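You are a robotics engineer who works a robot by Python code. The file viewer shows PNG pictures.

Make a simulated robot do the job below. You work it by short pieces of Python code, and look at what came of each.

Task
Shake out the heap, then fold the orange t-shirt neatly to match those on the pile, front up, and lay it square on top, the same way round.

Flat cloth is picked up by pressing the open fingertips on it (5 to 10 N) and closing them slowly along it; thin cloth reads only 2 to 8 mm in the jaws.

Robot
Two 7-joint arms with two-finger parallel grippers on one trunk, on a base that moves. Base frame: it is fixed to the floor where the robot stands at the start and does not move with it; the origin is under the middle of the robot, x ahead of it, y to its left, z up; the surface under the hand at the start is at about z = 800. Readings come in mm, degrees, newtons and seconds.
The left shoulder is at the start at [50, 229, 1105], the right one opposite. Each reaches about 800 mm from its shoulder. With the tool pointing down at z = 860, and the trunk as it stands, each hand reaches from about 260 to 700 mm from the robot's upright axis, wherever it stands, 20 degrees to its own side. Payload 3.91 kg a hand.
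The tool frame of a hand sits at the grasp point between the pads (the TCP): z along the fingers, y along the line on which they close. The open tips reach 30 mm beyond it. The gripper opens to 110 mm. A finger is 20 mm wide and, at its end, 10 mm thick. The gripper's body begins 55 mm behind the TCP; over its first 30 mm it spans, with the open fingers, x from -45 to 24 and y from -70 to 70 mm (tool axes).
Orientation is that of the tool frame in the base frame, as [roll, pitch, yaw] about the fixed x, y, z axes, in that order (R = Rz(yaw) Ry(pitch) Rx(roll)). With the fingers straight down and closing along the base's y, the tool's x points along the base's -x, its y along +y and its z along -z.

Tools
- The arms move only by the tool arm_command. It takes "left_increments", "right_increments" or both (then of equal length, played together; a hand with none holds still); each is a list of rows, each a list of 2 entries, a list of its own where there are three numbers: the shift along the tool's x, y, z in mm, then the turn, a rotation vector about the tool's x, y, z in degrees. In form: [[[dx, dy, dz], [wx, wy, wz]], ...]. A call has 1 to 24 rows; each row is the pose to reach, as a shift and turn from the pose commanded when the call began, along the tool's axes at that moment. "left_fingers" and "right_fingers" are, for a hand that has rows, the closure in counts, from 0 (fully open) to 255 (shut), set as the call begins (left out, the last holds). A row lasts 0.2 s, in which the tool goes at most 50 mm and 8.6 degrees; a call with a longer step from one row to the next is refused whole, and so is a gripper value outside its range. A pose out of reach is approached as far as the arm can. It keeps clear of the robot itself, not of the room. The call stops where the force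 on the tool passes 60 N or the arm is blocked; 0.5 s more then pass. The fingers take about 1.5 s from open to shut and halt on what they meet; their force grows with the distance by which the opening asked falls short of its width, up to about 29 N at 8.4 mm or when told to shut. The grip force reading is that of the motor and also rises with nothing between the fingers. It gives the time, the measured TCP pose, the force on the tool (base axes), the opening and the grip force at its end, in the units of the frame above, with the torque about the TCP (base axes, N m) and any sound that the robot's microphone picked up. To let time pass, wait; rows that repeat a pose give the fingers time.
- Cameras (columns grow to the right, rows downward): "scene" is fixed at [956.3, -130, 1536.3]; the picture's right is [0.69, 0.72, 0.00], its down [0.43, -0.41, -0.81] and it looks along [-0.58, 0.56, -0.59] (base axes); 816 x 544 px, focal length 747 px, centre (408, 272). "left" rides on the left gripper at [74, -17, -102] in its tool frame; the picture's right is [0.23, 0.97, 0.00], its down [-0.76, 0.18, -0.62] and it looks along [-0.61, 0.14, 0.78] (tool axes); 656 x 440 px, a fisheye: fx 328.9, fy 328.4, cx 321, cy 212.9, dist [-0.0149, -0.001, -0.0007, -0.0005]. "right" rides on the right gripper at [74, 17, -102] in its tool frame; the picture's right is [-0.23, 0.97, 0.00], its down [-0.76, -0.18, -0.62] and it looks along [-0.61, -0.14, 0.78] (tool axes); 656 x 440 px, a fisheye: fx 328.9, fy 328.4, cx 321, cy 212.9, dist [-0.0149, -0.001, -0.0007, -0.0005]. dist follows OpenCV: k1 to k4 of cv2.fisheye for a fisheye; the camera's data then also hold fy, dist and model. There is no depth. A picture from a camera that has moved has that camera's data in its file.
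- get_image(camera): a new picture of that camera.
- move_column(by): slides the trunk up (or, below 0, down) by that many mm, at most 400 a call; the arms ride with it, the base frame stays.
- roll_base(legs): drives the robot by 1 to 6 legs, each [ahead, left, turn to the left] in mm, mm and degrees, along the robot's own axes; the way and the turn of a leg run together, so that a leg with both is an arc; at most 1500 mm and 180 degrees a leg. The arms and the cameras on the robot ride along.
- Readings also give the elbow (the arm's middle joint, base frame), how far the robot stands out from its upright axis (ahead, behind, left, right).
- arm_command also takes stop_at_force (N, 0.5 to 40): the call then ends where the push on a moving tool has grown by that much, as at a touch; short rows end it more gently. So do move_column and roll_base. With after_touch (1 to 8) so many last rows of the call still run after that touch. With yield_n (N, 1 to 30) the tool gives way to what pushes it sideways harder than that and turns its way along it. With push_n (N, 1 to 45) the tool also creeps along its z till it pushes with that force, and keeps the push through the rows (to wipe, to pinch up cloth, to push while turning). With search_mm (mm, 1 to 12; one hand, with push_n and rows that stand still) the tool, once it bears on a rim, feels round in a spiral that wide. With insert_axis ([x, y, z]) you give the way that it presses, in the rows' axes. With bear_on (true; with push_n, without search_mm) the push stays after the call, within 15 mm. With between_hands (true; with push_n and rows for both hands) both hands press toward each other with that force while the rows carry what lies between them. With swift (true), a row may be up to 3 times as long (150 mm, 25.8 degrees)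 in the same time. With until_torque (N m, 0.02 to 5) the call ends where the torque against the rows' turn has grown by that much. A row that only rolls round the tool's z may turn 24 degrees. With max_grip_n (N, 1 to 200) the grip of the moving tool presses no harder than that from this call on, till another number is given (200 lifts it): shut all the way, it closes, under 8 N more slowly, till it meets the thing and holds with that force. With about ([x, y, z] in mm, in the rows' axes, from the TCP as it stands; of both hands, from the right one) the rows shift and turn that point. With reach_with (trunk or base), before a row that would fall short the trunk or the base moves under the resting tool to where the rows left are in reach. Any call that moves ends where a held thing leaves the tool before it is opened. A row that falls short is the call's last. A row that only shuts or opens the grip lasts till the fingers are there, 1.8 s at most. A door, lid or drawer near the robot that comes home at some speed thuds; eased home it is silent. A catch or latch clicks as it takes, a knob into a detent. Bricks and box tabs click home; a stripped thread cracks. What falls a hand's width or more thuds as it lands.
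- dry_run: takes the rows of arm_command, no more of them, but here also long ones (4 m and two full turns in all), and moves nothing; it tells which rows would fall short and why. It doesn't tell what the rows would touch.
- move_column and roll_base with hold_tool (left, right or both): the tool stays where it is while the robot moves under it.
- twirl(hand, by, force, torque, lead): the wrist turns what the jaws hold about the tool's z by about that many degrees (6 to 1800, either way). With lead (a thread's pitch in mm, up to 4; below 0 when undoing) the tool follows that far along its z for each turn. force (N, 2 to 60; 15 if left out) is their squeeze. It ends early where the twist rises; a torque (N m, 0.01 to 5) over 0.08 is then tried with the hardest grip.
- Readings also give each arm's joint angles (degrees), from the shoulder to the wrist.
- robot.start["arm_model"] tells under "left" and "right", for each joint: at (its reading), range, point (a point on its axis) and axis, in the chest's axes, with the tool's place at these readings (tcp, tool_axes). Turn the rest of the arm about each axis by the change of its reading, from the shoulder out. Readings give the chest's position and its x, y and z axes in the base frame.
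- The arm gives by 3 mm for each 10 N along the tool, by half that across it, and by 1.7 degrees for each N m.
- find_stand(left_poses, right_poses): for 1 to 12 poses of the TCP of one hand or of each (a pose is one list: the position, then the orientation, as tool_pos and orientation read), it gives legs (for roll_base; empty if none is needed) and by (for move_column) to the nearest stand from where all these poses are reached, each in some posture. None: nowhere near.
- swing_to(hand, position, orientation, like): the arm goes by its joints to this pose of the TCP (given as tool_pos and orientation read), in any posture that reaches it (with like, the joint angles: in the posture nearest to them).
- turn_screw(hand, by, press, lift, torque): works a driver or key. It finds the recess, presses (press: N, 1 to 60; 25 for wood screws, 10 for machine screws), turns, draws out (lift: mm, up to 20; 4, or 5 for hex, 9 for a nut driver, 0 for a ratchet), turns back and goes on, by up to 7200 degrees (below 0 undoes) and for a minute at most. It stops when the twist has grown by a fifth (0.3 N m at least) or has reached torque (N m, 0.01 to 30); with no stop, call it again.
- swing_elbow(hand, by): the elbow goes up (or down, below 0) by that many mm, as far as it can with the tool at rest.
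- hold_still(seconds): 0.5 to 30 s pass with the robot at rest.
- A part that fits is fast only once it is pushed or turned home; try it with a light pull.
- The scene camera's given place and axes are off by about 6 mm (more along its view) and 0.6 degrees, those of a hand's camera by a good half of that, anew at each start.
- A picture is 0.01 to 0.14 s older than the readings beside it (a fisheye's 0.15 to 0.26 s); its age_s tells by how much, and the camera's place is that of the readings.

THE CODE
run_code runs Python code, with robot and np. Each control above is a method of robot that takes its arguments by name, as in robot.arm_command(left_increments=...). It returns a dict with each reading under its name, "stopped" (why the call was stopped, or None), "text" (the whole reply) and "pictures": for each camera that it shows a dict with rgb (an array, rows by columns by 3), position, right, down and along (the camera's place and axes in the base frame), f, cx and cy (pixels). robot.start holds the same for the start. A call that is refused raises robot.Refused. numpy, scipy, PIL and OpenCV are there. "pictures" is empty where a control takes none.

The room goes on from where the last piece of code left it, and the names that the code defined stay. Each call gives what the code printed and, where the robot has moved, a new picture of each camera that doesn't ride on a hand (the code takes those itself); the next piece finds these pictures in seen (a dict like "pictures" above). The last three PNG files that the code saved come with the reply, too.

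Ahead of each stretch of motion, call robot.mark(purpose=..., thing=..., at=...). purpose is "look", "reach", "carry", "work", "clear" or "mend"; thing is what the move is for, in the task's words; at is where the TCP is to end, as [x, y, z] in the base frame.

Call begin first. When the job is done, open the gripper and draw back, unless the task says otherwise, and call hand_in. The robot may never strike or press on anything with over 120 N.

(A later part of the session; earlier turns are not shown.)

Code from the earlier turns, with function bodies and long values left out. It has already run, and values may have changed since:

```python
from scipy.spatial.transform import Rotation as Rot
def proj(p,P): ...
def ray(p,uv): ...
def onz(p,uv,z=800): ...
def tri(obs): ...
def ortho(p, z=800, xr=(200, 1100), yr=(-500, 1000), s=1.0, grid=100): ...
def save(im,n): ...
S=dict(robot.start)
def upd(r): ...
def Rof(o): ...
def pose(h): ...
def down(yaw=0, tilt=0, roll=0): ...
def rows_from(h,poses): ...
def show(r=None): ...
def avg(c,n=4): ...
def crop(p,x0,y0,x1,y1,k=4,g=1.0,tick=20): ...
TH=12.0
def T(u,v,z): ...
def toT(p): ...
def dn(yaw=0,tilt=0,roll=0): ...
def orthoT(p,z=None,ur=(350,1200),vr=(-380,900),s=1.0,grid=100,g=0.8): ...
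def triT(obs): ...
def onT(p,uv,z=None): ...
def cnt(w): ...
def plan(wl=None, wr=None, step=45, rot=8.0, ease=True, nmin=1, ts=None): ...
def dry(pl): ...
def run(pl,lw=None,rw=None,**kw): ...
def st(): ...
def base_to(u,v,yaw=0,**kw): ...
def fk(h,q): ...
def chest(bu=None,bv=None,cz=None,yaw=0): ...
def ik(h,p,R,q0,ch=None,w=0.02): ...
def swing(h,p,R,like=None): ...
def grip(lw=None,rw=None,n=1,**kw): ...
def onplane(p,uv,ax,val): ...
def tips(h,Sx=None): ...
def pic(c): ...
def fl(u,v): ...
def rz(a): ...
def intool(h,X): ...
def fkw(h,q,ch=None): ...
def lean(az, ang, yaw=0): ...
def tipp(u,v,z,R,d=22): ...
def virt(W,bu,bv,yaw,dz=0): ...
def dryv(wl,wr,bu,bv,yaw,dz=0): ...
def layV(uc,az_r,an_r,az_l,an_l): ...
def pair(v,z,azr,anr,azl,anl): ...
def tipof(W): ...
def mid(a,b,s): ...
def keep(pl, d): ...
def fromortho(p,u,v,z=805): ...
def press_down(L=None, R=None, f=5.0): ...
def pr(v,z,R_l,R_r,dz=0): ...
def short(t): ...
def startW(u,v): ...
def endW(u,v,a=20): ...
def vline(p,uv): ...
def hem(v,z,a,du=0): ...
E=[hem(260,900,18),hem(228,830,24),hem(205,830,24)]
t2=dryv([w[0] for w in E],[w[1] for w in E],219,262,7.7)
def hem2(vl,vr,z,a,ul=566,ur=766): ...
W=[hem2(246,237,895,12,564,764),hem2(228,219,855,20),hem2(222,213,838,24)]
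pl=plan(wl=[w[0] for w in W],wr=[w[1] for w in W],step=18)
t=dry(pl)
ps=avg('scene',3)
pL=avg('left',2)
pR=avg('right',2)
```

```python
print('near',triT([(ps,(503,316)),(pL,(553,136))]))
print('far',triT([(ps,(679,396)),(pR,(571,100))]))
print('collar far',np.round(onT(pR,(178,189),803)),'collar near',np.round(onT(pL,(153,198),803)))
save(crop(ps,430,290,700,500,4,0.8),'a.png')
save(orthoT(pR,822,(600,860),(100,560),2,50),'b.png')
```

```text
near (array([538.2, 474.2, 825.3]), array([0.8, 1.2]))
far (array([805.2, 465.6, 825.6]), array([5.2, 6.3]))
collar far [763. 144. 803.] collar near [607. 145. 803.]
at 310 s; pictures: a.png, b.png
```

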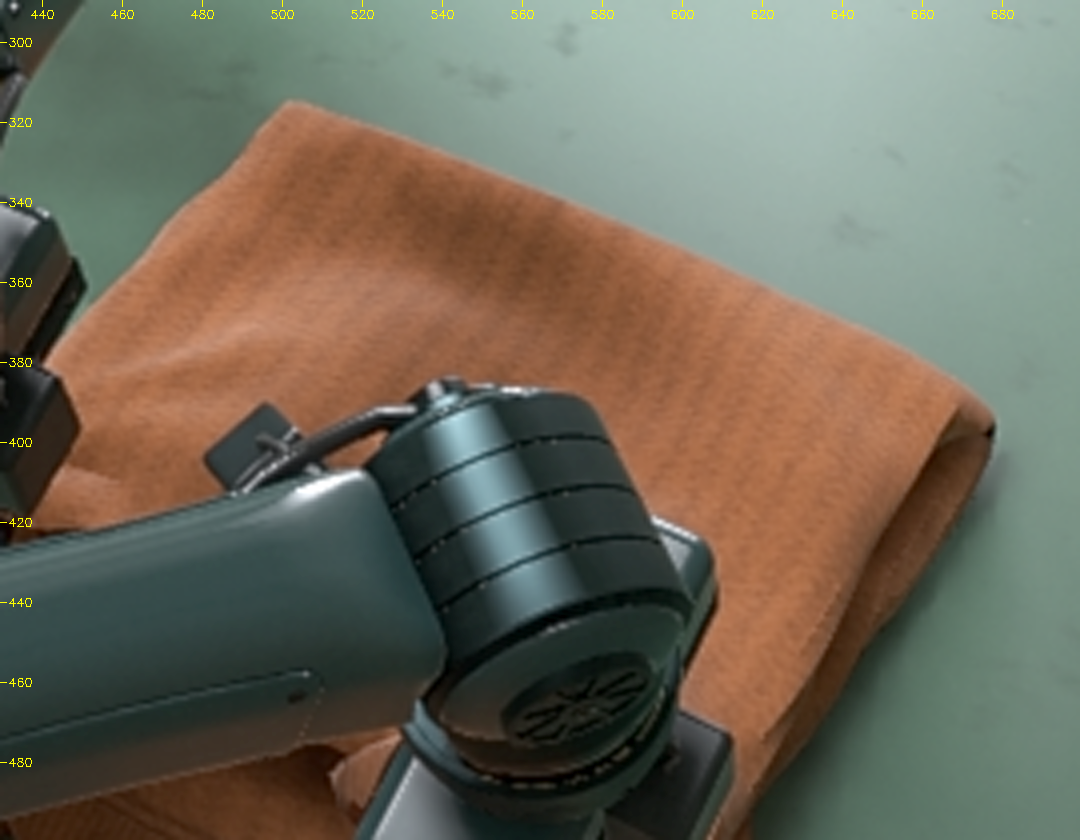

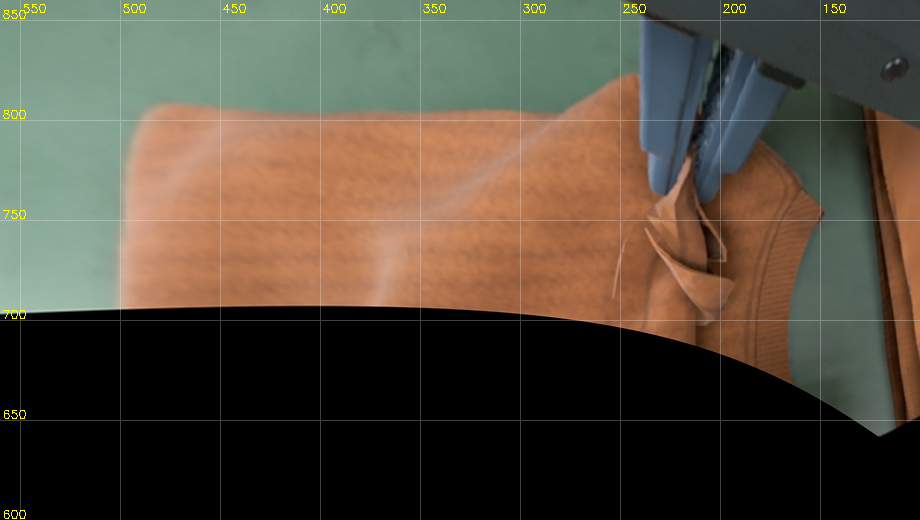

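```python
W=[hem2(214,206,826,26,567,767)]
pl=plan(wl=[w[0] for w in W],wr=[w[1] for w in W],step=10)
t=dry(pl); print(t,len(pl['left']))
if 'every' in t:
    r=run(pl); st()
    robot.mark(purpose="clear",thing="hem of the orange t-shirt",at=list(map(float,T(775,180,900))))
    grip(lw=30,rw=30)
    W=[hem2(200,192,842,22,567,767),hem2(186,183,870,9,568,775)]
    pl=plan(wl=[w[0] for w in W],wr=[w[1] for w in W],step=12)
    t=dry(pl); print(t,len(pl['left']))
    if 'every' in t: r=run(pl,lw=70,rw=70); st()
ps=avg('scene',3); pL=avg('left',3); pR=avg('right',3)
save(crop(ps,350,290,700,544,3,0.8),'a.png'); save(pL['rgb'],'b.png'); save(pR['rgb'],'c.png')
```

```text
every row is in reach 2
  >> ["left joints allow a turn about the tool's z of: [260.0, -80.0]", "right joints allow a turn about the tool's z of: [310.0, -40.0]", 'stops so far: 3']
left T [566.4 200.1 853.3] z [-0.    0.44 -0.9 ] y [0.   0.9  0.44] F [0.2 0.4 0. ] w 4.9 g 29.2 J [  91  -21 -104   75   94 -103   88] el [ 535.  408. 1091.]
right T [766.2 193.5 852.7] z [ 0.    0.44 -0.9 ] y [-0.    0.9   0.44] F [0.  0.2 0.3] w 4.3 g 29.4 J [  79   41  -86   85  -81   66 -133] el [ 562. -110. 1045.]
t 311.3 base T [217. 264.] 7.6 chest z 1091.2 out [580.0, 300.0, 300.0, 480.0]
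every row is in reach 5
  >> ["left joints allow a turn about the tool's z of: [260.0, -80.0]", "right joints allow a turn about the tool's z of: [300.0, -40.0]", 'stops so far: 3']
left T [567.6 181.4 899.5] z [ 0.    0.16 -0.99] y [0.   0.99 0.16] F [-0.1  0.2 -0.1] w 69.8 g 0.1 J [ 94 -13 -94  84  95 -94  89] el [ 545.  451. 1111.]
right T [775.4 178.4 900. ] z [-0.    0.16 -0.99] y [0.01 0.99 0.16] F [-0.2  0.   0.2] w 69.5 g 0.0 J [  90   35  -90   81  -85   83 -127] el [ 582.  -81. 1087.]
t 314.1 base T [217. 264.] 7.6 chest z 1089.3 out [590.0, 300.0, 300.0, 450.0]
at 314 s; pictures: scene, a.png, b.png, c.png
```

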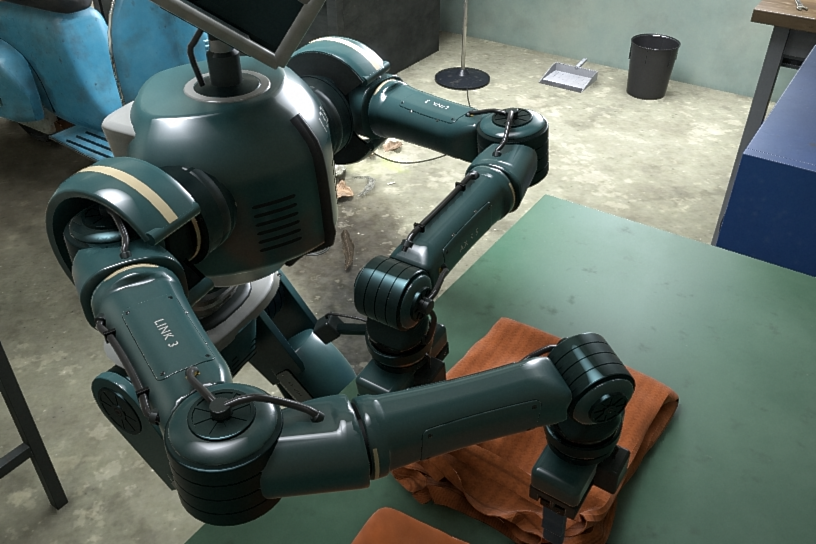

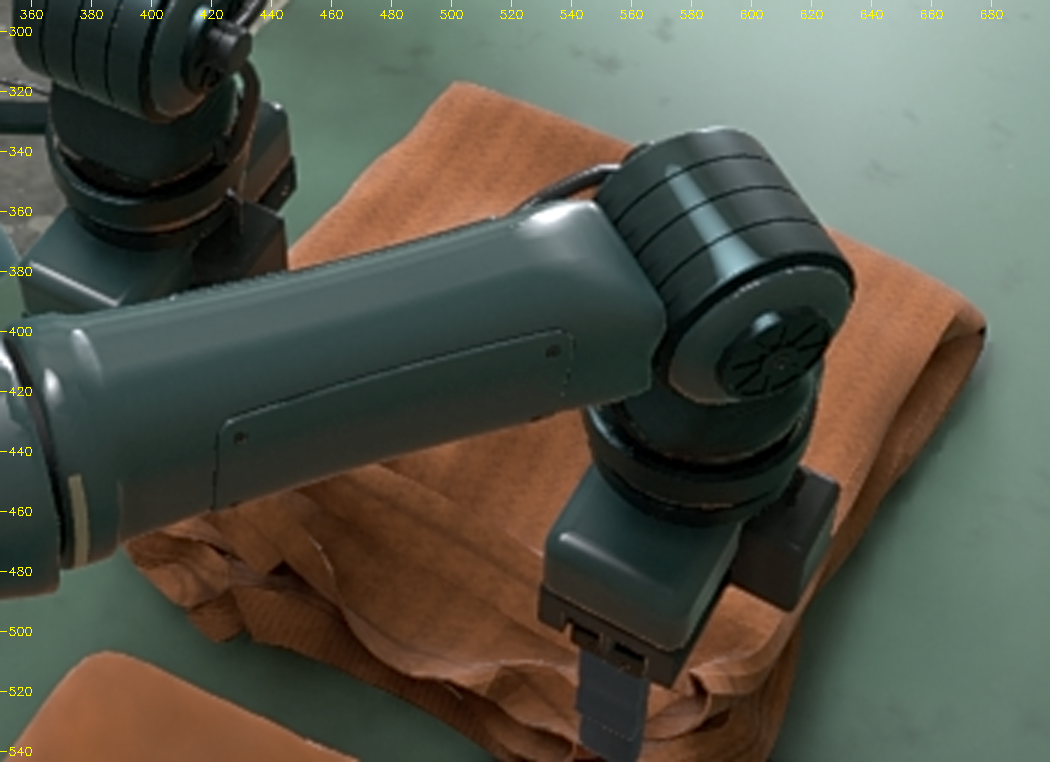

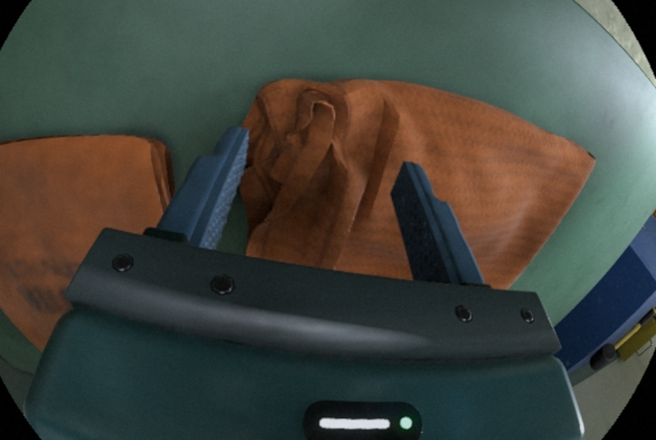

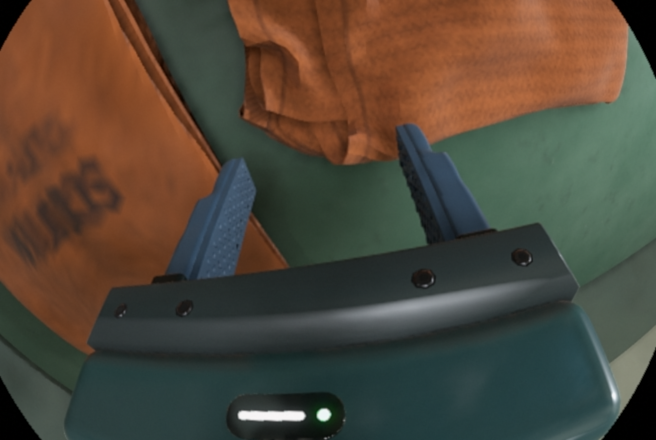

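```python
ps=avg('scene',6); pL=avg('left',8); pR=avg('right',8)
save(orthoT(pL,820,(510,690),(100,300),4.5,20,0.7),'a.png')
save(orthoT(pR,820,(680,860),(100,300),4.5,20,0.7),'b.png')
save(crop(ps,380,440,630,544,4,0.7),'c.png')
```

```text
at 314 s; pictures: a.png, b.png, c.png
```

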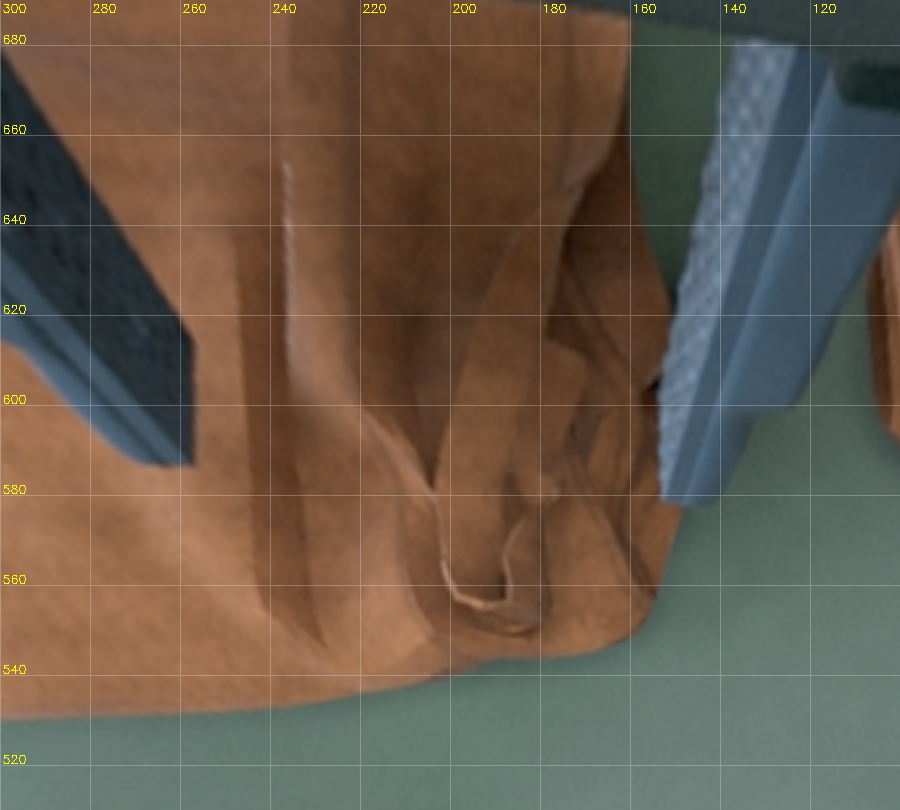

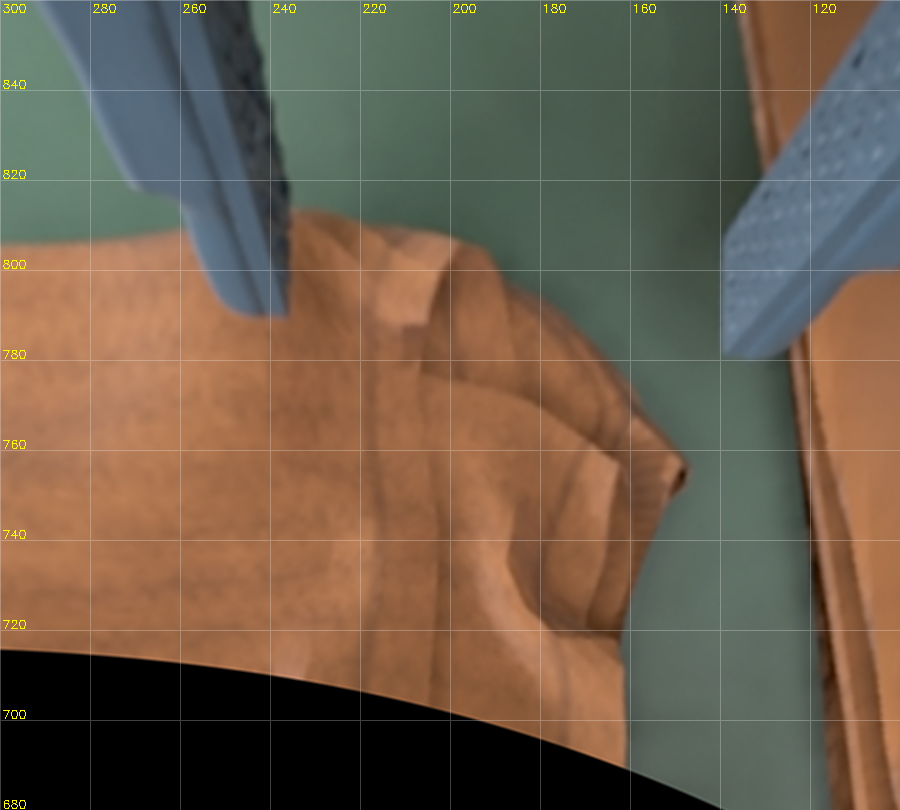

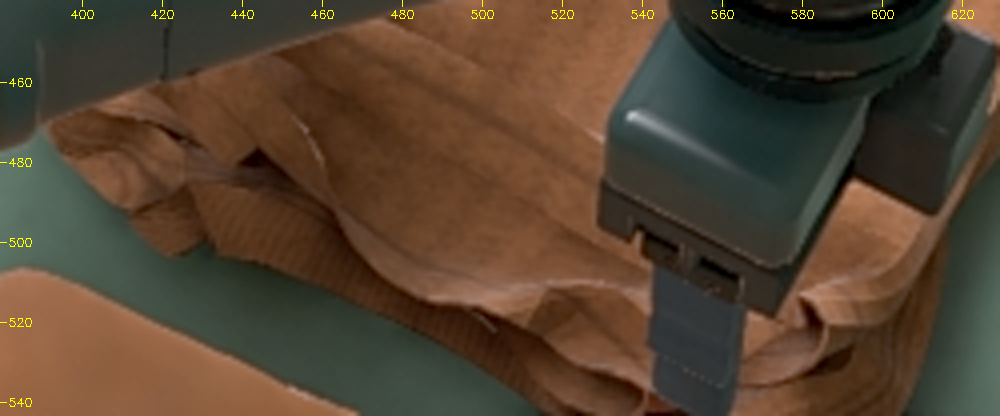

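```python
RG=lean(90,6,0)
wl=[tipp(567,187,835,RG,30),tipp(567,187.5,812,RG,30)]
wr=[tipp(780,189,835,RG,30),tipp(780,190,812,RG,30)]
pl=plan(wl=wl,wr=wr,step=13)
t=dry(pl); print(t,len(pl['left']))
print([k for k in S.keys()])
if 'every' in t:
    robot.mark(purpose="reach",thing="top corners of the folded orange t-shirt",at=list(map(float,wr[-1][0])))
    r=run(pl,lw=81,rw=74); st()
    print(r['text'])
ps=avg('scene',2); pL=avg('left',3); pR=avg('right',3)
save(pL['rgb'],'b.png'); save(pR['rgb'],'c.png')
```

```text
every row is in reach 6
['stopped', 'text', 'time', 'left_tool_pos', 'left_orientation', 'left_force', 'left_moment', 'left_width', 'left_gripper_force', 'left_joint angles', 'left_elbow', 'right_tool_pos', 'right_orientation', 'right_force', 'right_moment', 'right_width', 'right_gripper_force', 'right_joint angles', 'right_elbow', 'trunk travel left (down, up)', 'robot x, y, heading', 'stands out', 'chest position', 'chest axes', 'pictures', 'arm_model', "left joints allow a turn about the tool's z of", 'left_mean force', 'right_mean force', "right joints allow a turn about the tool's z of", 'stopped in row 7 (left hand)', 'stops so far', 'stopped in leg 1', 'stopped in row 7 (right hand)', 'stopped in row 8 (left hand)', 'cut short']
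  >> ["left joints allow a turn about the tool's z of: [260.0, -80.0]", "right joints allow a turn about the tool's z of: [300.0, -40.0]", 'stops so far: 3']
left T [567.6 184.5 841.2] z [ 0.    0.11 -0.99] y [0.   0.99 0.11] F [ 0.1 -0.   0.5] w 80.8 g 0.0 J [ 88 -11 -99  86  88 -87  90] el [ 547.  460. 1077.]
right T [779.9 187.3 841.7] z [-0.    0.11 -0.99] y [-0.    0.99  0.11] F [-0.  -0.2  0.7] w 74.3 g 0.0 J [  85   31  -94   78  -89   78 -127] el [ 588.  -62. 1068.]
t 315.9 base T [217. 264.] 7.6 chest z 1091.8 out [590.0, 300.0, 300.0, 440.0]
time: 315.9
left_tool_pos: [516.8, 298.5, 841.2]
left_orientation: [173.9, 0.0, -168.1]
left_force: [0.1, 0.0, 0.5]
left_moment: [0.02, 0.02, 0.0]
left_width: 80.8
left_gripper_force: 0.0
left_joint angles: [87.8, -11.0, -99.3, 86.0, 88.4, -87.1, 89.8]
left_elbow: [439.0, 563.9, 1077.1]
right_tool_pos: [723.9, 345.4, 841.7]
right_orientation: [173.9, 0.0, -167.9]
right_force: [0.0, -0.2, 0.7]
right_moment: [0.05, -0.01, 0.0]
right_width: 74.3
right_gripper_force: 0.0
right_joint angles: [85.2, 31.2, -93.7, 77.5, -89.0, 78.1, -126.8]
right_elbow: [588.1, 61.9, 1067.8]
left joints allow a turn about the tool's z of: [260.0, -80.0]
right joints allow a turn about the tool's z of: [300.0, -40.0]
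trunk travel left (down, up): [-311.0, 192.0]
robot x, y, heading: [157.3, 303.4, 19.6]
stands out: [590.0, 300.0, 300.0, 440.0]
chest position: [158.4, 306.2, 1091.8]
chest axes: [[0.9434, 0.3317, 0.0001], [-0.3317, 0.9434, 0.0], [-0.0001, 0.0, 1.0]]
stops so far: 3
at 316 s; pictures: scene, b.png, c.png
```

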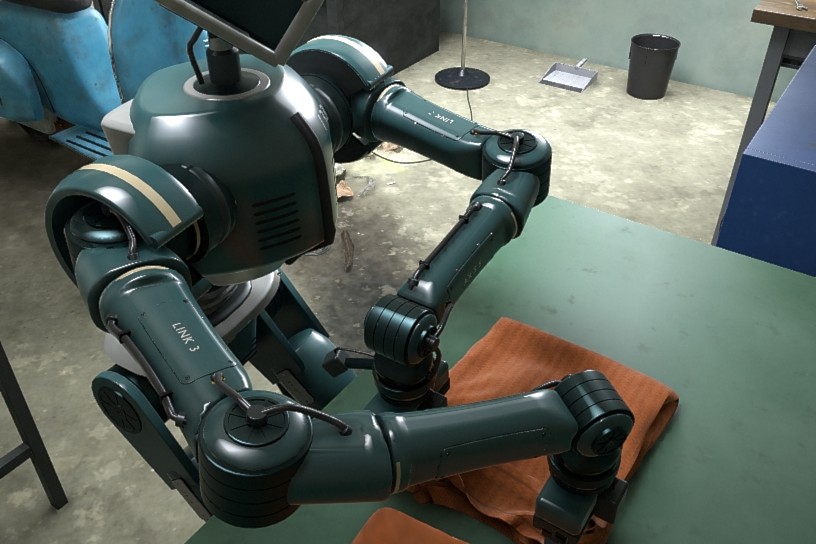

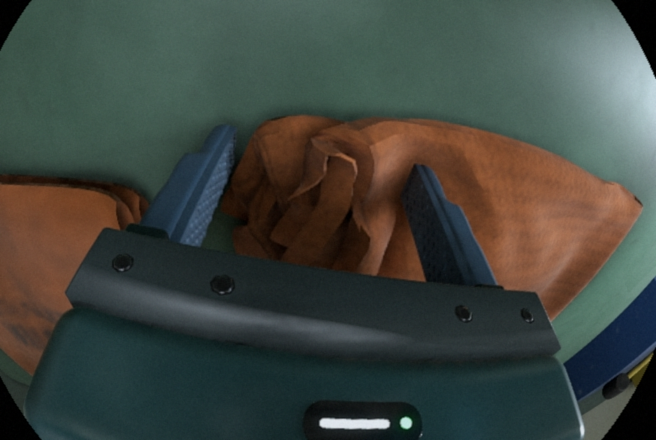

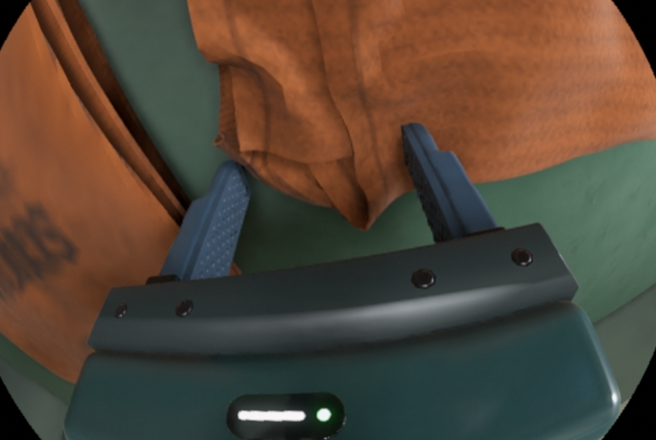

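```python
wl=[tipp(567,188,803,RG,30)]; wr=[tipp(780,189.5,803,RG,30)]
r=run(plan(wl=wl,wr=wr,step=3),stop_at_force=9); st()
for h in('left','right'): print(h,toT(np.array(S[h+'_moment'])).round(2),toT(tipof(pose(h))) if False else (toT(pose(h)[0]+pose(h)[1].apply([0,0,30]))).round(1))
pL=avg('left',2); pR=avg('right',2)
save(pL['rgb'],'b.png'); save(pR['rgb'],'c.png')
```

```text
>> ["left joints allow a turn about the tool's z of: [260.0, -80.0]", "right joints allow a turn about the tool's z of: [300.0, -40.0]", 'stops so far: 3']
left T [566.7 185.  834.4] z [ 0.    0.11 -0.99] y [0.   0.99 0.11] F [0.2 0.5 3.8] w 80.8 g 0.1 J [  87  -11 -100   86   88  -87   90] el [ 547.  461. 1074.]
right T [780.5 186.6 837. ] z [ 0.    0.11 -0.99] y [-0.    0.99  0.11] F [-0.4  0.3  6.6] w 74.5 g 0.2 J [  85   31  -94   77  -89   77 -127] el [ 588.  -62. 1065.]
t 317.2 base T [217. 264.] 7.6 chest z 1092.3 out [590.0, 300.0, 300.0, 440.0]
left [0.01 0.04 0.  ] [566.7 188.2 804.6]
right [0.01 0.07 0.01] [780.6 189.9 807.2]
at 317 s; pictures: scene, b.png, c.png
```

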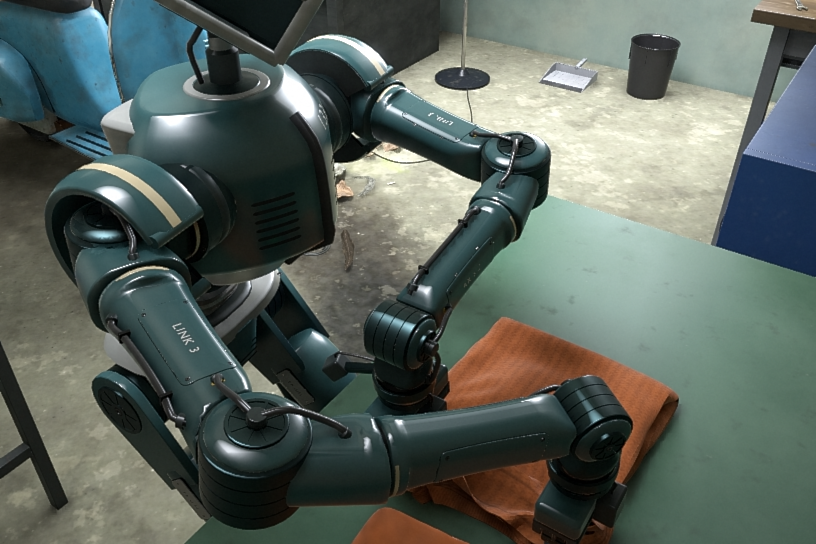

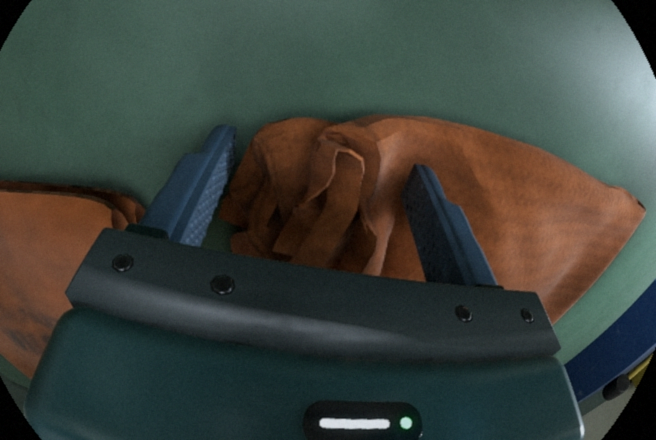

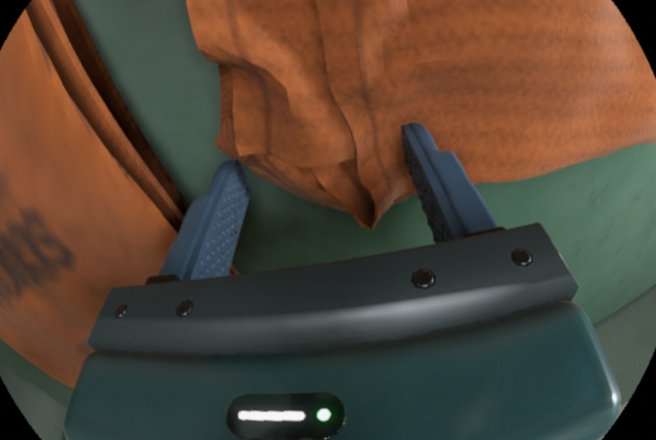

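```python
def closing(u,vin,zin,w0):
    out=[]
    for k in range(1,8):
        w=max(11,w0-5-14.6*k); a=min(16,np.degrees(np.arcsin(10/(w+10))))
        drag=5*(w0-w)/(w0-11)
        out.append(tipp(u,vin-drag-(w/2)*np.cos(np.radians(a)),zin-(w/2+5)*np.sin(np.radians(a)),lean(90,a,0),30))
    return out
pl={'left':closing(567,228.4,808.6,81),'right':closing(780.5,227,811.7,74.5)}
t=dry(pl); print(t)
if 'every' in t:
    robot.mark(purpose="reach",thing="top corners of the folded orange t-shirt",at=list(map(float,pl['right'][-1][0])))
    r=run(pl,lw=0,rw=0); st()
ps=avg('scene',2); pL=avg('left',3); pR=avg('right',3)
save(crop(ps,350,290,700,544,3,0.8),'a.png');save(pL['rgb'],'b.png'); save(pR['rgb'],'c.png')
```

```text
every row is in reach
  >> ["left joints allow a turn about the tool's z of: [260.0, -80.0]", "right joints allow a turn about the tool's z of: [300.0, -40.0]", 'stops so far: 3']
left T [567.6 211.1 836.1] z [-0.    0.28 -0.96] y [-0.01  0.96  0.28] F [1.3 1.  7.6] w 11.5 g 27.9 J [  89  -13 -102   84   90  -94   90] el [ 546.  451. 1081.]
right T [780.1 209.1 837.5] z [ 0.    0.27 -0.96] y [0.   0.96 0.27] F [0.  1.5 7. ] w 7.9 g 28.9 J [  82   32  -90   78  -86   72 -129] el [ 584.  -68. 1052.]
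t 319.4 base T [217. 264.] 7.6 chest z 1092.2 out [590.0, 300.0, 300.0, 440.0]
at 320 s; pictures: scene, a.png, b.png, c.png
```

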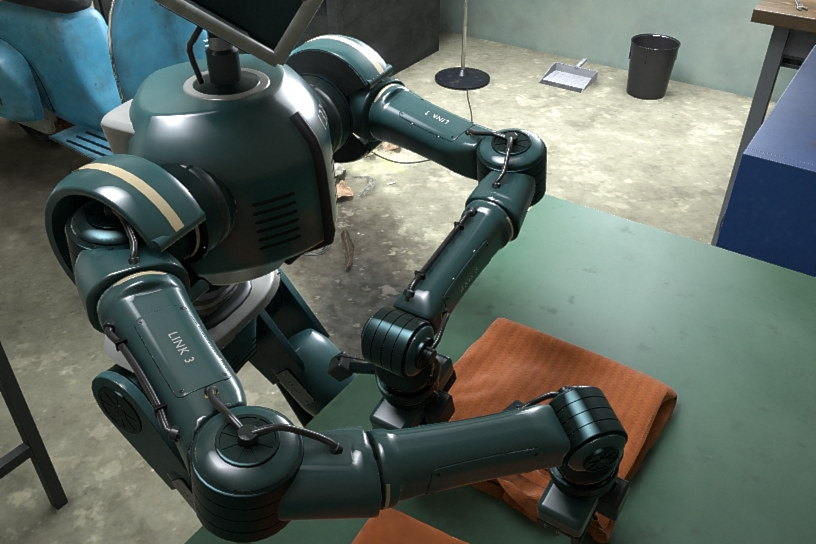

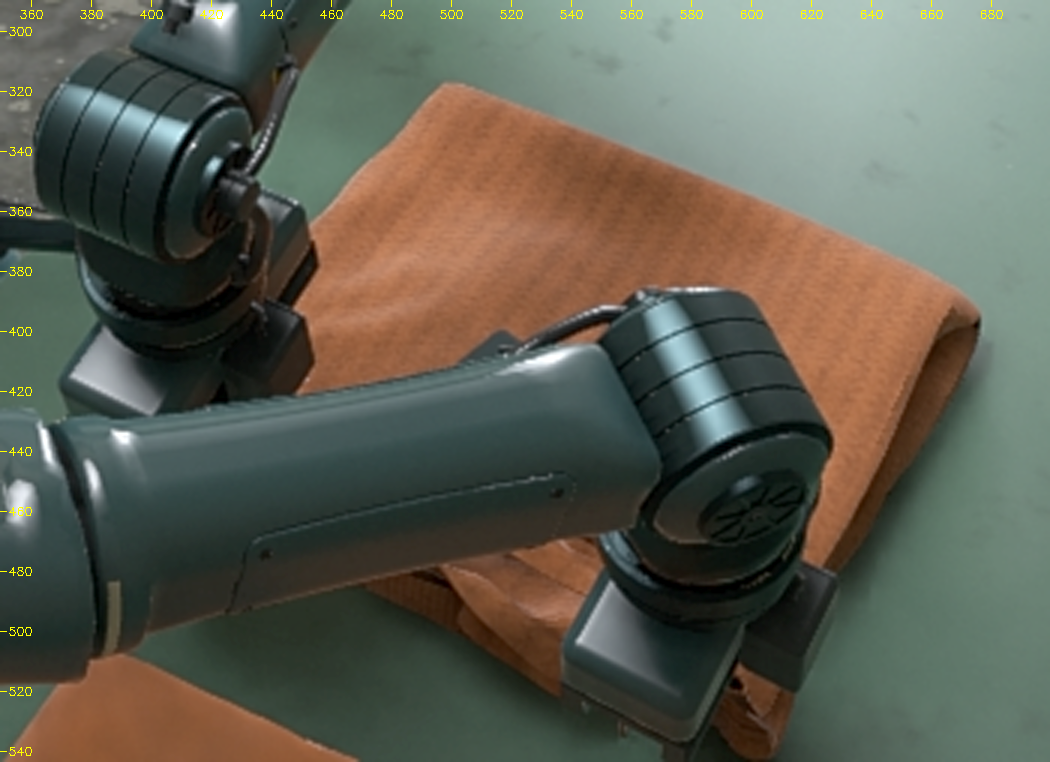

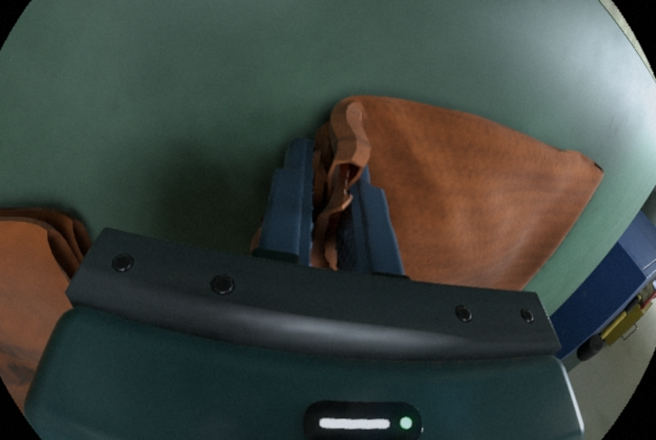

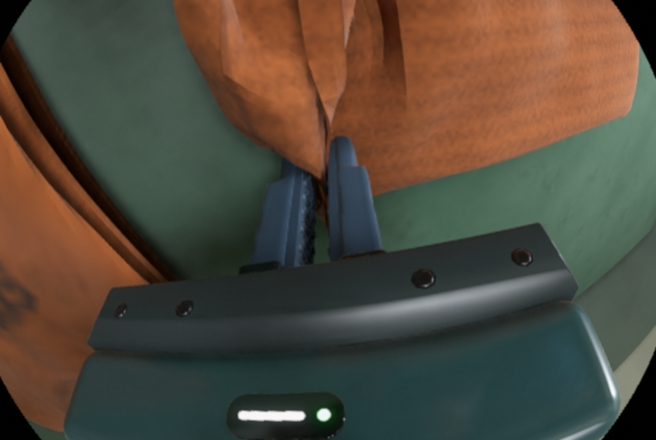

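```python
PY=7.5; PN=np.array([600.,-34.]); ax=np.array([np.cos(np.radians(PY)),np.sin(np.radians(PY))]); lf=np.array([-ax[1],ax[0]])
HW=106.5
def pairW(cu,cv,z,yaw,a=0):
    # yaw: hand yaw in the table frame (0 at the pick); a: lean of the fingers toward the fold side
    d=np.array([np.cos(np.radians(yaw)),np.sin(np.radians(yaw))]); R=lean(90+yaw,a,yaw)
    return tipp(cu-HW*d[0],cv-HW*d[1],z,R,30),tipp(cu+HW*d[0],cv+HW*d[1],z,R,30)
def onpile(s,z,a=0,t=0,dy=0):
    c=PN+s*ax+t*lf; return pairW(c[0],c[1],z,PY-90+dy,a)
FB=(252,10,0)
H=onpile(5,1135)
Hv=(virt([H[0]],*FB)[0],virt([H[1]],*FB)[0])
print([toT(p).round() for p,_ in Hv])
W=[pairW(673.7,226,840,0,14),pairW(673,250,930,0,8),pairW(665,268,1040,-5,3),pairW(635,273,1115,-35,0),Hv]
plA=plan(wl=[w[0] for w in W],wr=[w[1] for w in W],step=30,rot=6)
print(len(plA['left']),dry(plA))
L=[onpile(5,1135),onpile(30,1080,-3),onpile(120,1000,-5),onpile(210,920,-6),onpile(262,862,-5),onpile(330,880,-18)]
for dz in (0,80): print(dz,dryv([w[0] for w in L],[w[1] for w in L],*FB,dz))
```

```text
[array([ 545.,  371., 1165.]), array([ 600.,  165., 1165.])]
24 every row is in reach
0 left hand would fall short: row 6 (row 6: the arm is stretched; short by 53.0 mm and 9.0 degrees; no clear posture reaches the last pose from here; it does with the base 200.0 mm ahead and 0.0 to the left; with reach_with the robot looks for a place from which the rows are in reach)
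right hand would fall short: row 6 (row 6: the arm is stretched; short by 71.0 mm and 12.0 degrees; no clear posture reaches the last pose from here; it does with the base 200.0 mm ahead and 0.0 to the left; with reach_with the robot looks for a place from which the rows are in reach)
80 left hand would fall short: row 6 (row 6: joint 4 at its end (1 is at the shoulder); short by 57.0 mm and 10.0 degrees; no clear posture reaches the last pose from here; it does with the base 200.0 mm ahead and 0.0 to the left; with reach_with the robot looks for a place from which the rows are in reach)
right hand would fall short: row 6 (row 6: the arm is stretched; short by 75.0 mm and 13.0 degrees; no clear posture reaches the last pose from here; it does with the base 200.0 mm ahead and 0.0 to the left; with reach_with the robot looks for a place from which the rows are in reach)
at 320 s; pictures: scene
```

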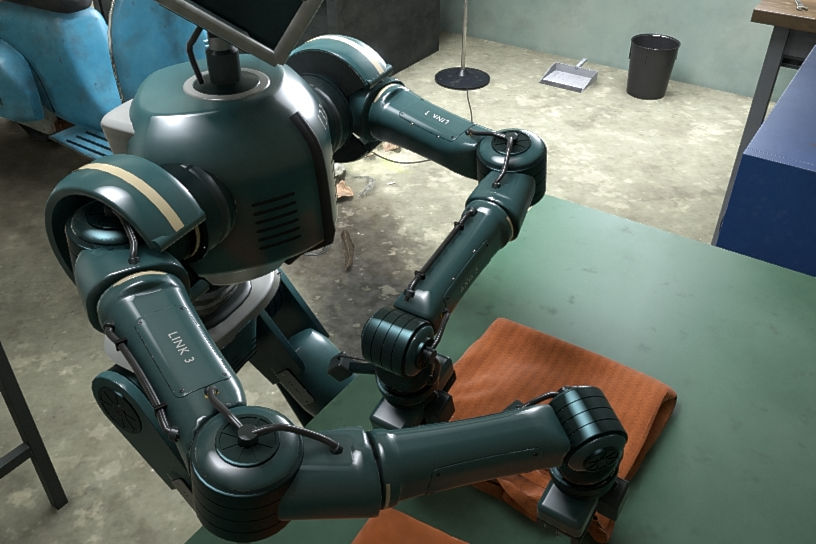

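```python
for a in (-10,-15):
    L=[onpile(5,1135),onpile(120,1000,-5),onpile(262,862,a),onpile(330,880,15)]
    print(a,short(dryv([w[0] for w in L],[w[1] for w in L],*FB,0)))
W=[pairW(673.7,226,840,0,14),pairW(673,255,935,0,8)]
pl=plan(wl=[w[0] for w in W],wr=[w[1] for w in W],step=22,rot=6)
t=dry(pl); print(t,len(pl['left']))
if 'every' in t:
    robot.mark(purpose="carry",thing="folded orange t-shirt",at=list(map(float,Hv[1][0])))
    r=run(pl); st()
ps=avg('scene',3); pL=avg('left',3); pR=avg('right',3)
save(crop(ps,350,290,700,544,3,0.8),'a.png');save(pL['rgb'],'b.png'); save(pR['rgb'],'c.png')
```

```text
-10 right hand would fall short: row 3 (row 3: the arm is stretched; short by 11.0 mm and 0.0 degrees; another posture of the arm reaches the last pose; with reach_with the robot looks for a place from which the rows are in reach)
-15 right hand would fall short: row 3, 4 (row 3: the arm is stretched; short by 31.0 mm and 2.0 degrees; another posture of the arm reaches the last pose; with reach_with the robot looks for a place from which the rows are in reach)
every row is in reach 7
  >> ["left joints allow a turn about the tool's z of: [260.0, -120.0]", "right joints allow a turn about the tool's z of: [300.0, -50.0]", 'stops so far: 3']
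left T [566.2 249.2 962. ] z [-0.    0.14 -0.99] y [0.   0.99 0.14] F [ 0.6 -0.  -0.8] w 9.9 g 23.2 J [100   1 -88  97 100 -98  89] el [ 545.  523. 1143.]
right T [779.8 250.2 960.2] z [-0.01  0.13 -0.99] y [-0.    0.99  0.13] F [-0.6  0.2 -0.5] w 7.0 g 25.6 J [  96   22  -88   72  -82   89 -123] el [ 601.  -14. 1121.]
t 321.5 base T [217. 264.] 7.6 chest z 1091.7 out [600.0, 300.0, 300.0, 390.0]
at 322 s; pictures: scene, a.png, b.png, c.png
```

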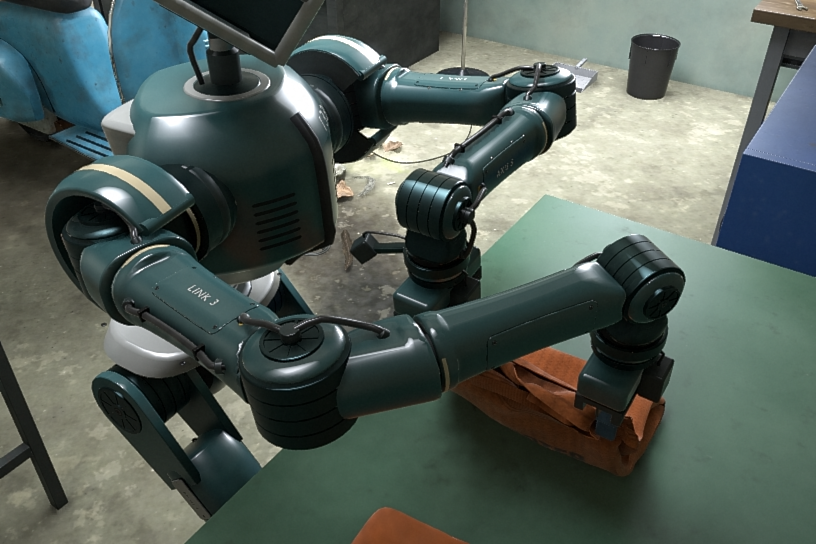

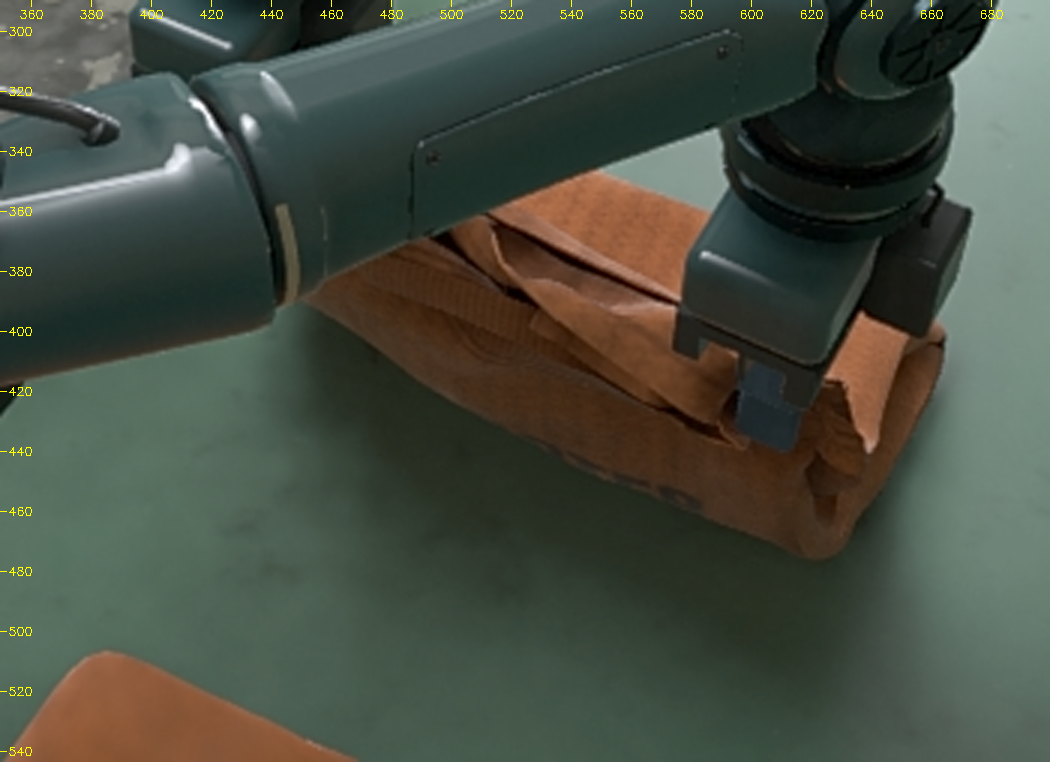

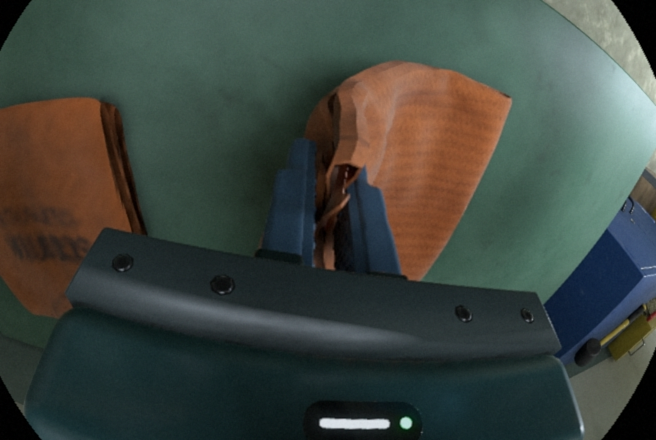

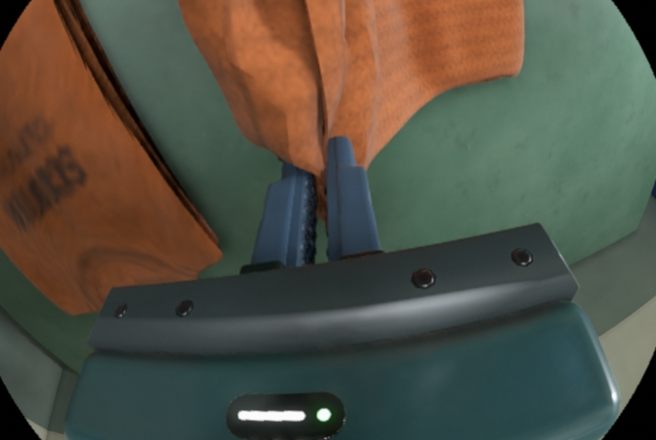

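```python
W=[pairW(668,272,1040,-3,4),pairW(640,275,1120,-30,0),Hv]
pl=plan(wl=[w[0] for w in W],wr=[w[1] for w in W],step=24,rot=5.5)
t=dry(pl); print(t,len(pl['left']))
if 'every' in t:
    r=run(pl); st()
ps=avg('scene',3); pL=avg('left',3); pR=avg('right',3)
save(pL['rgb'],'b.png'); save(pR['rgb'],'c.png')
```

```text
every row is in reach 22
  >> ["left joints allow a turn about the tool's z of: [170.0, -200.0]", "right joints allow a turn about the tool's z of: [230.0, -140.0]", 'stops so far: 3']
left T [ 545.1  371.4 1164.6] z [ 0. -0. -1.] y [ 0.97  0.26 -0.  ] F [ 0.2 -0.8 -0.9] w 9.5 g 22.4 J [ 126   25  -82  100  127 -105    0] el [ 453.  644. 1264.]
right T [ 600.1  164.7 1164.2] z [ 0.  0. -1.] y [0.97 0.26 0.  ] F [ 0.3  0.8 -0.2] w 6.8 g 25.3 J [ 138   38 -101  101  -49  102  -34] el [ 492. -107. 1281.]
t 326.6 base T [217. 264.] 7.6 chest z 1092.0 out [420.0, 300.0, 400.0, 470.0]
at 328 s; pictures: scene, b.png, c.png
```

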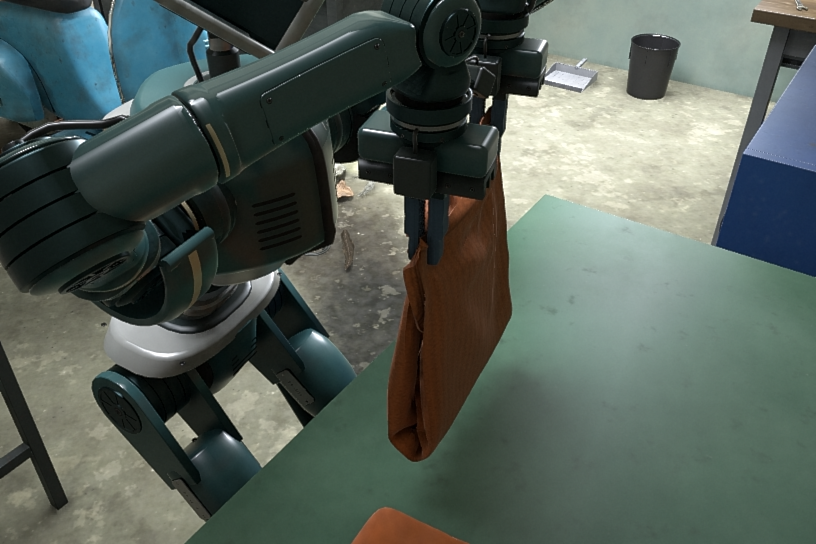

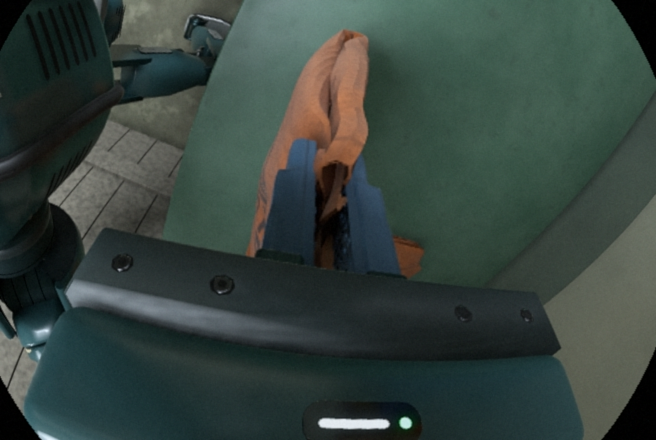

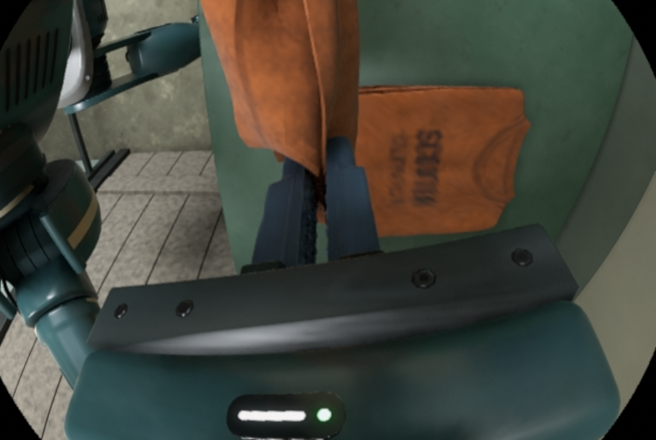

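```python
ps=avg('scene',5); pL=avg('left',5); pR=avg('right',6)
print('left bottom',triT([(ps,(509,320)),(pL,(349,31))]))
for z in (840,860,880): print(z,np.round(onT(ps,(414,461),z)))
save(orthoT(pR,835,(540,1000),(-240,220),2,50),'a.png')
save(crop(ps,340,180,560,544,3,0.7),'b.png')
```

```text
left bottom (array([566.5, 416.2, 871.8]), array([5.1, 6.1]))
840 [586. 161. 840.]
860 [596. 147. 860.]
880 [605. 133. 880.]
at 328 s; pictures: a.png, b.png
```

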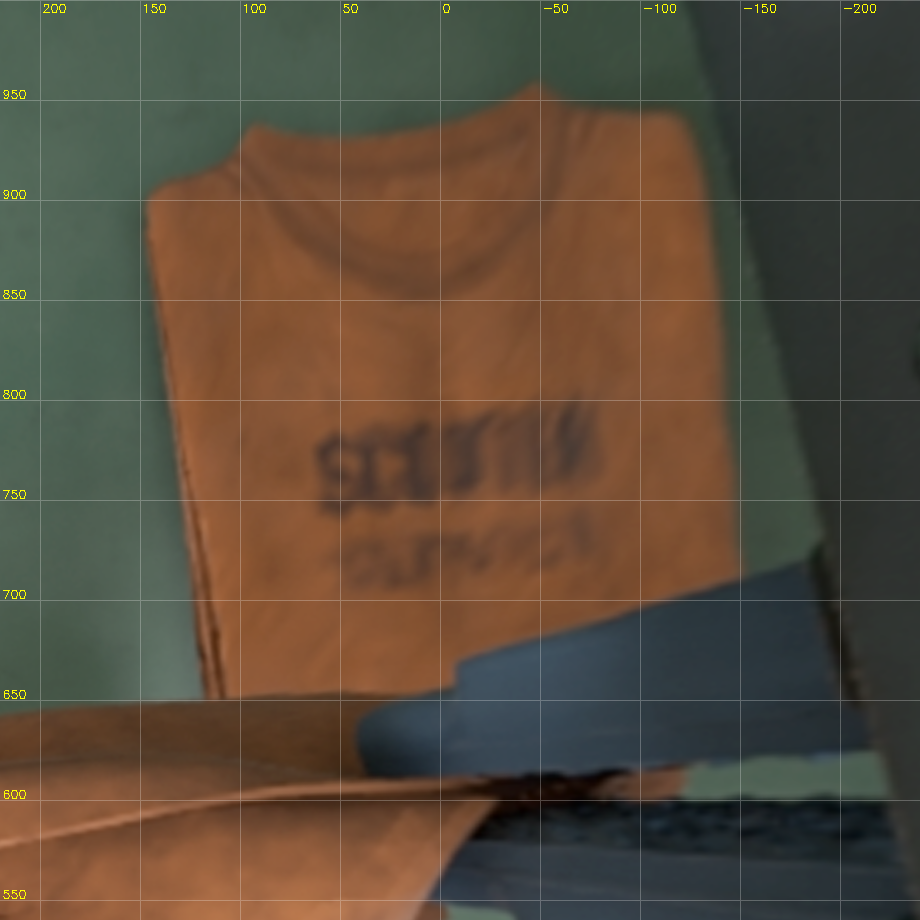

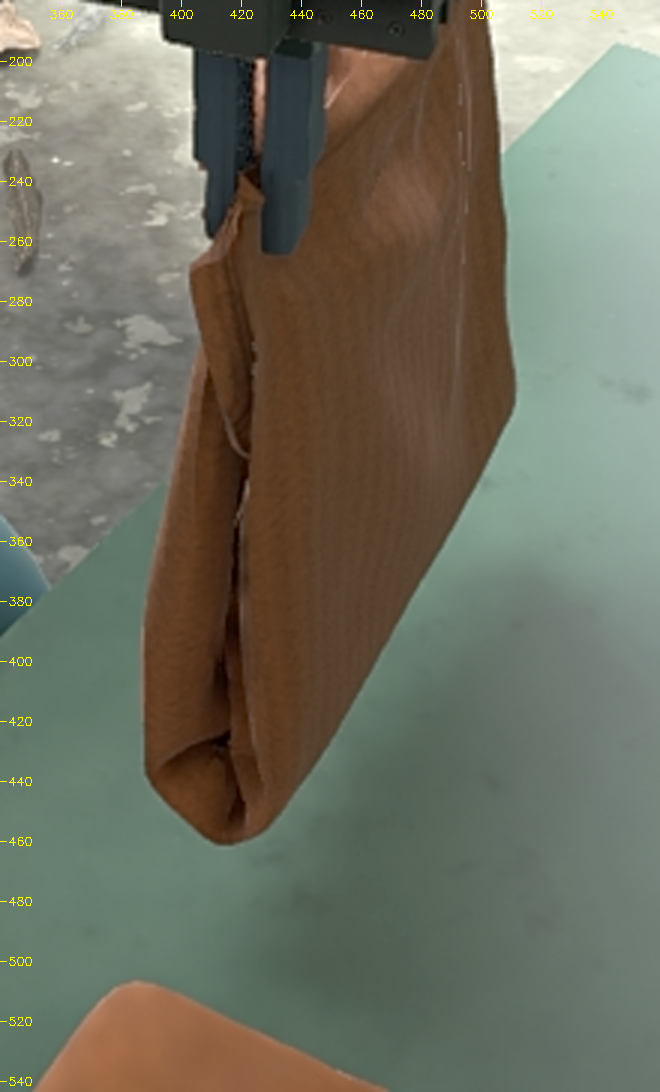

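```python
def legs_to(pts):
    b=np.array(S['robot x, y, heading'],float); legs=[]
    for u,v,yaw in pts:
        tgt=T(u,v,0); d=Rot.from_euler('z',-b[2],degrees=True).apply(tgt-np.array([b[0],b[1],0])); dy=TH+yaw-b[2]
        if abs(dy)>0.01:
            a=np.radians(dy); d=Rot.from_euler('z',-a/2).apply(d)/(np.sin(a/2)/(a/2))
        legs.append([float(d[0]),float(d[1]),float(dy)]); b=np.array([tgt[0],tgt[1],TH+yaw])
    return legs
robot.mark(purpose="carry",thing="folded orange t-shirt",at=list(map(float,H[1][0])))
r=upd(robot.roll_base(legs=legs_to([(228,70,0),(252,10,0)]))); print(r['stopped']); st()
print([toT(p).round() for p,_ in H])
ps=avg('scene',3); pL=avg('left',3); pR=avg('right',3)
save(pL['rgb'],'b.png'); save(pR['rgb'],'c.png')
```

```text
stopped in leg 2: the robot was blocked (the scanner: something stands in an arm's way); the commanded pose is now the measured one
left T [ 583.4   91.2 1164.7] z [ 0. -0. -1.] y [ 0.99  0.13 -0.  ] F [ 0.2 -0.9 -1.4] w 9.5 g 21.8 J [ 126   25  -82  100  127 -105    0] el [ 529.  373. 1264.]
right T [ 610.5 -120.5 1164.3] z [-0.  0. -1.] y [ 0.99  0.13 -0.  ] F [-0.   0.8 -0.2] w 6.8 g 25.4 J [ 138   38 -101  101  -49  102  -34] el [ 467. -374. 1281.]
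t 333.4 base T [249.  30.] -0.2 chest z 1091.8 out [420.0, 300.0, 400.0, 470.0]
[array([ 591.,   72., 1165.]), array([ 619., -139., 1165.])]
at 333 s; pictures: scene, b.png, c.png
```

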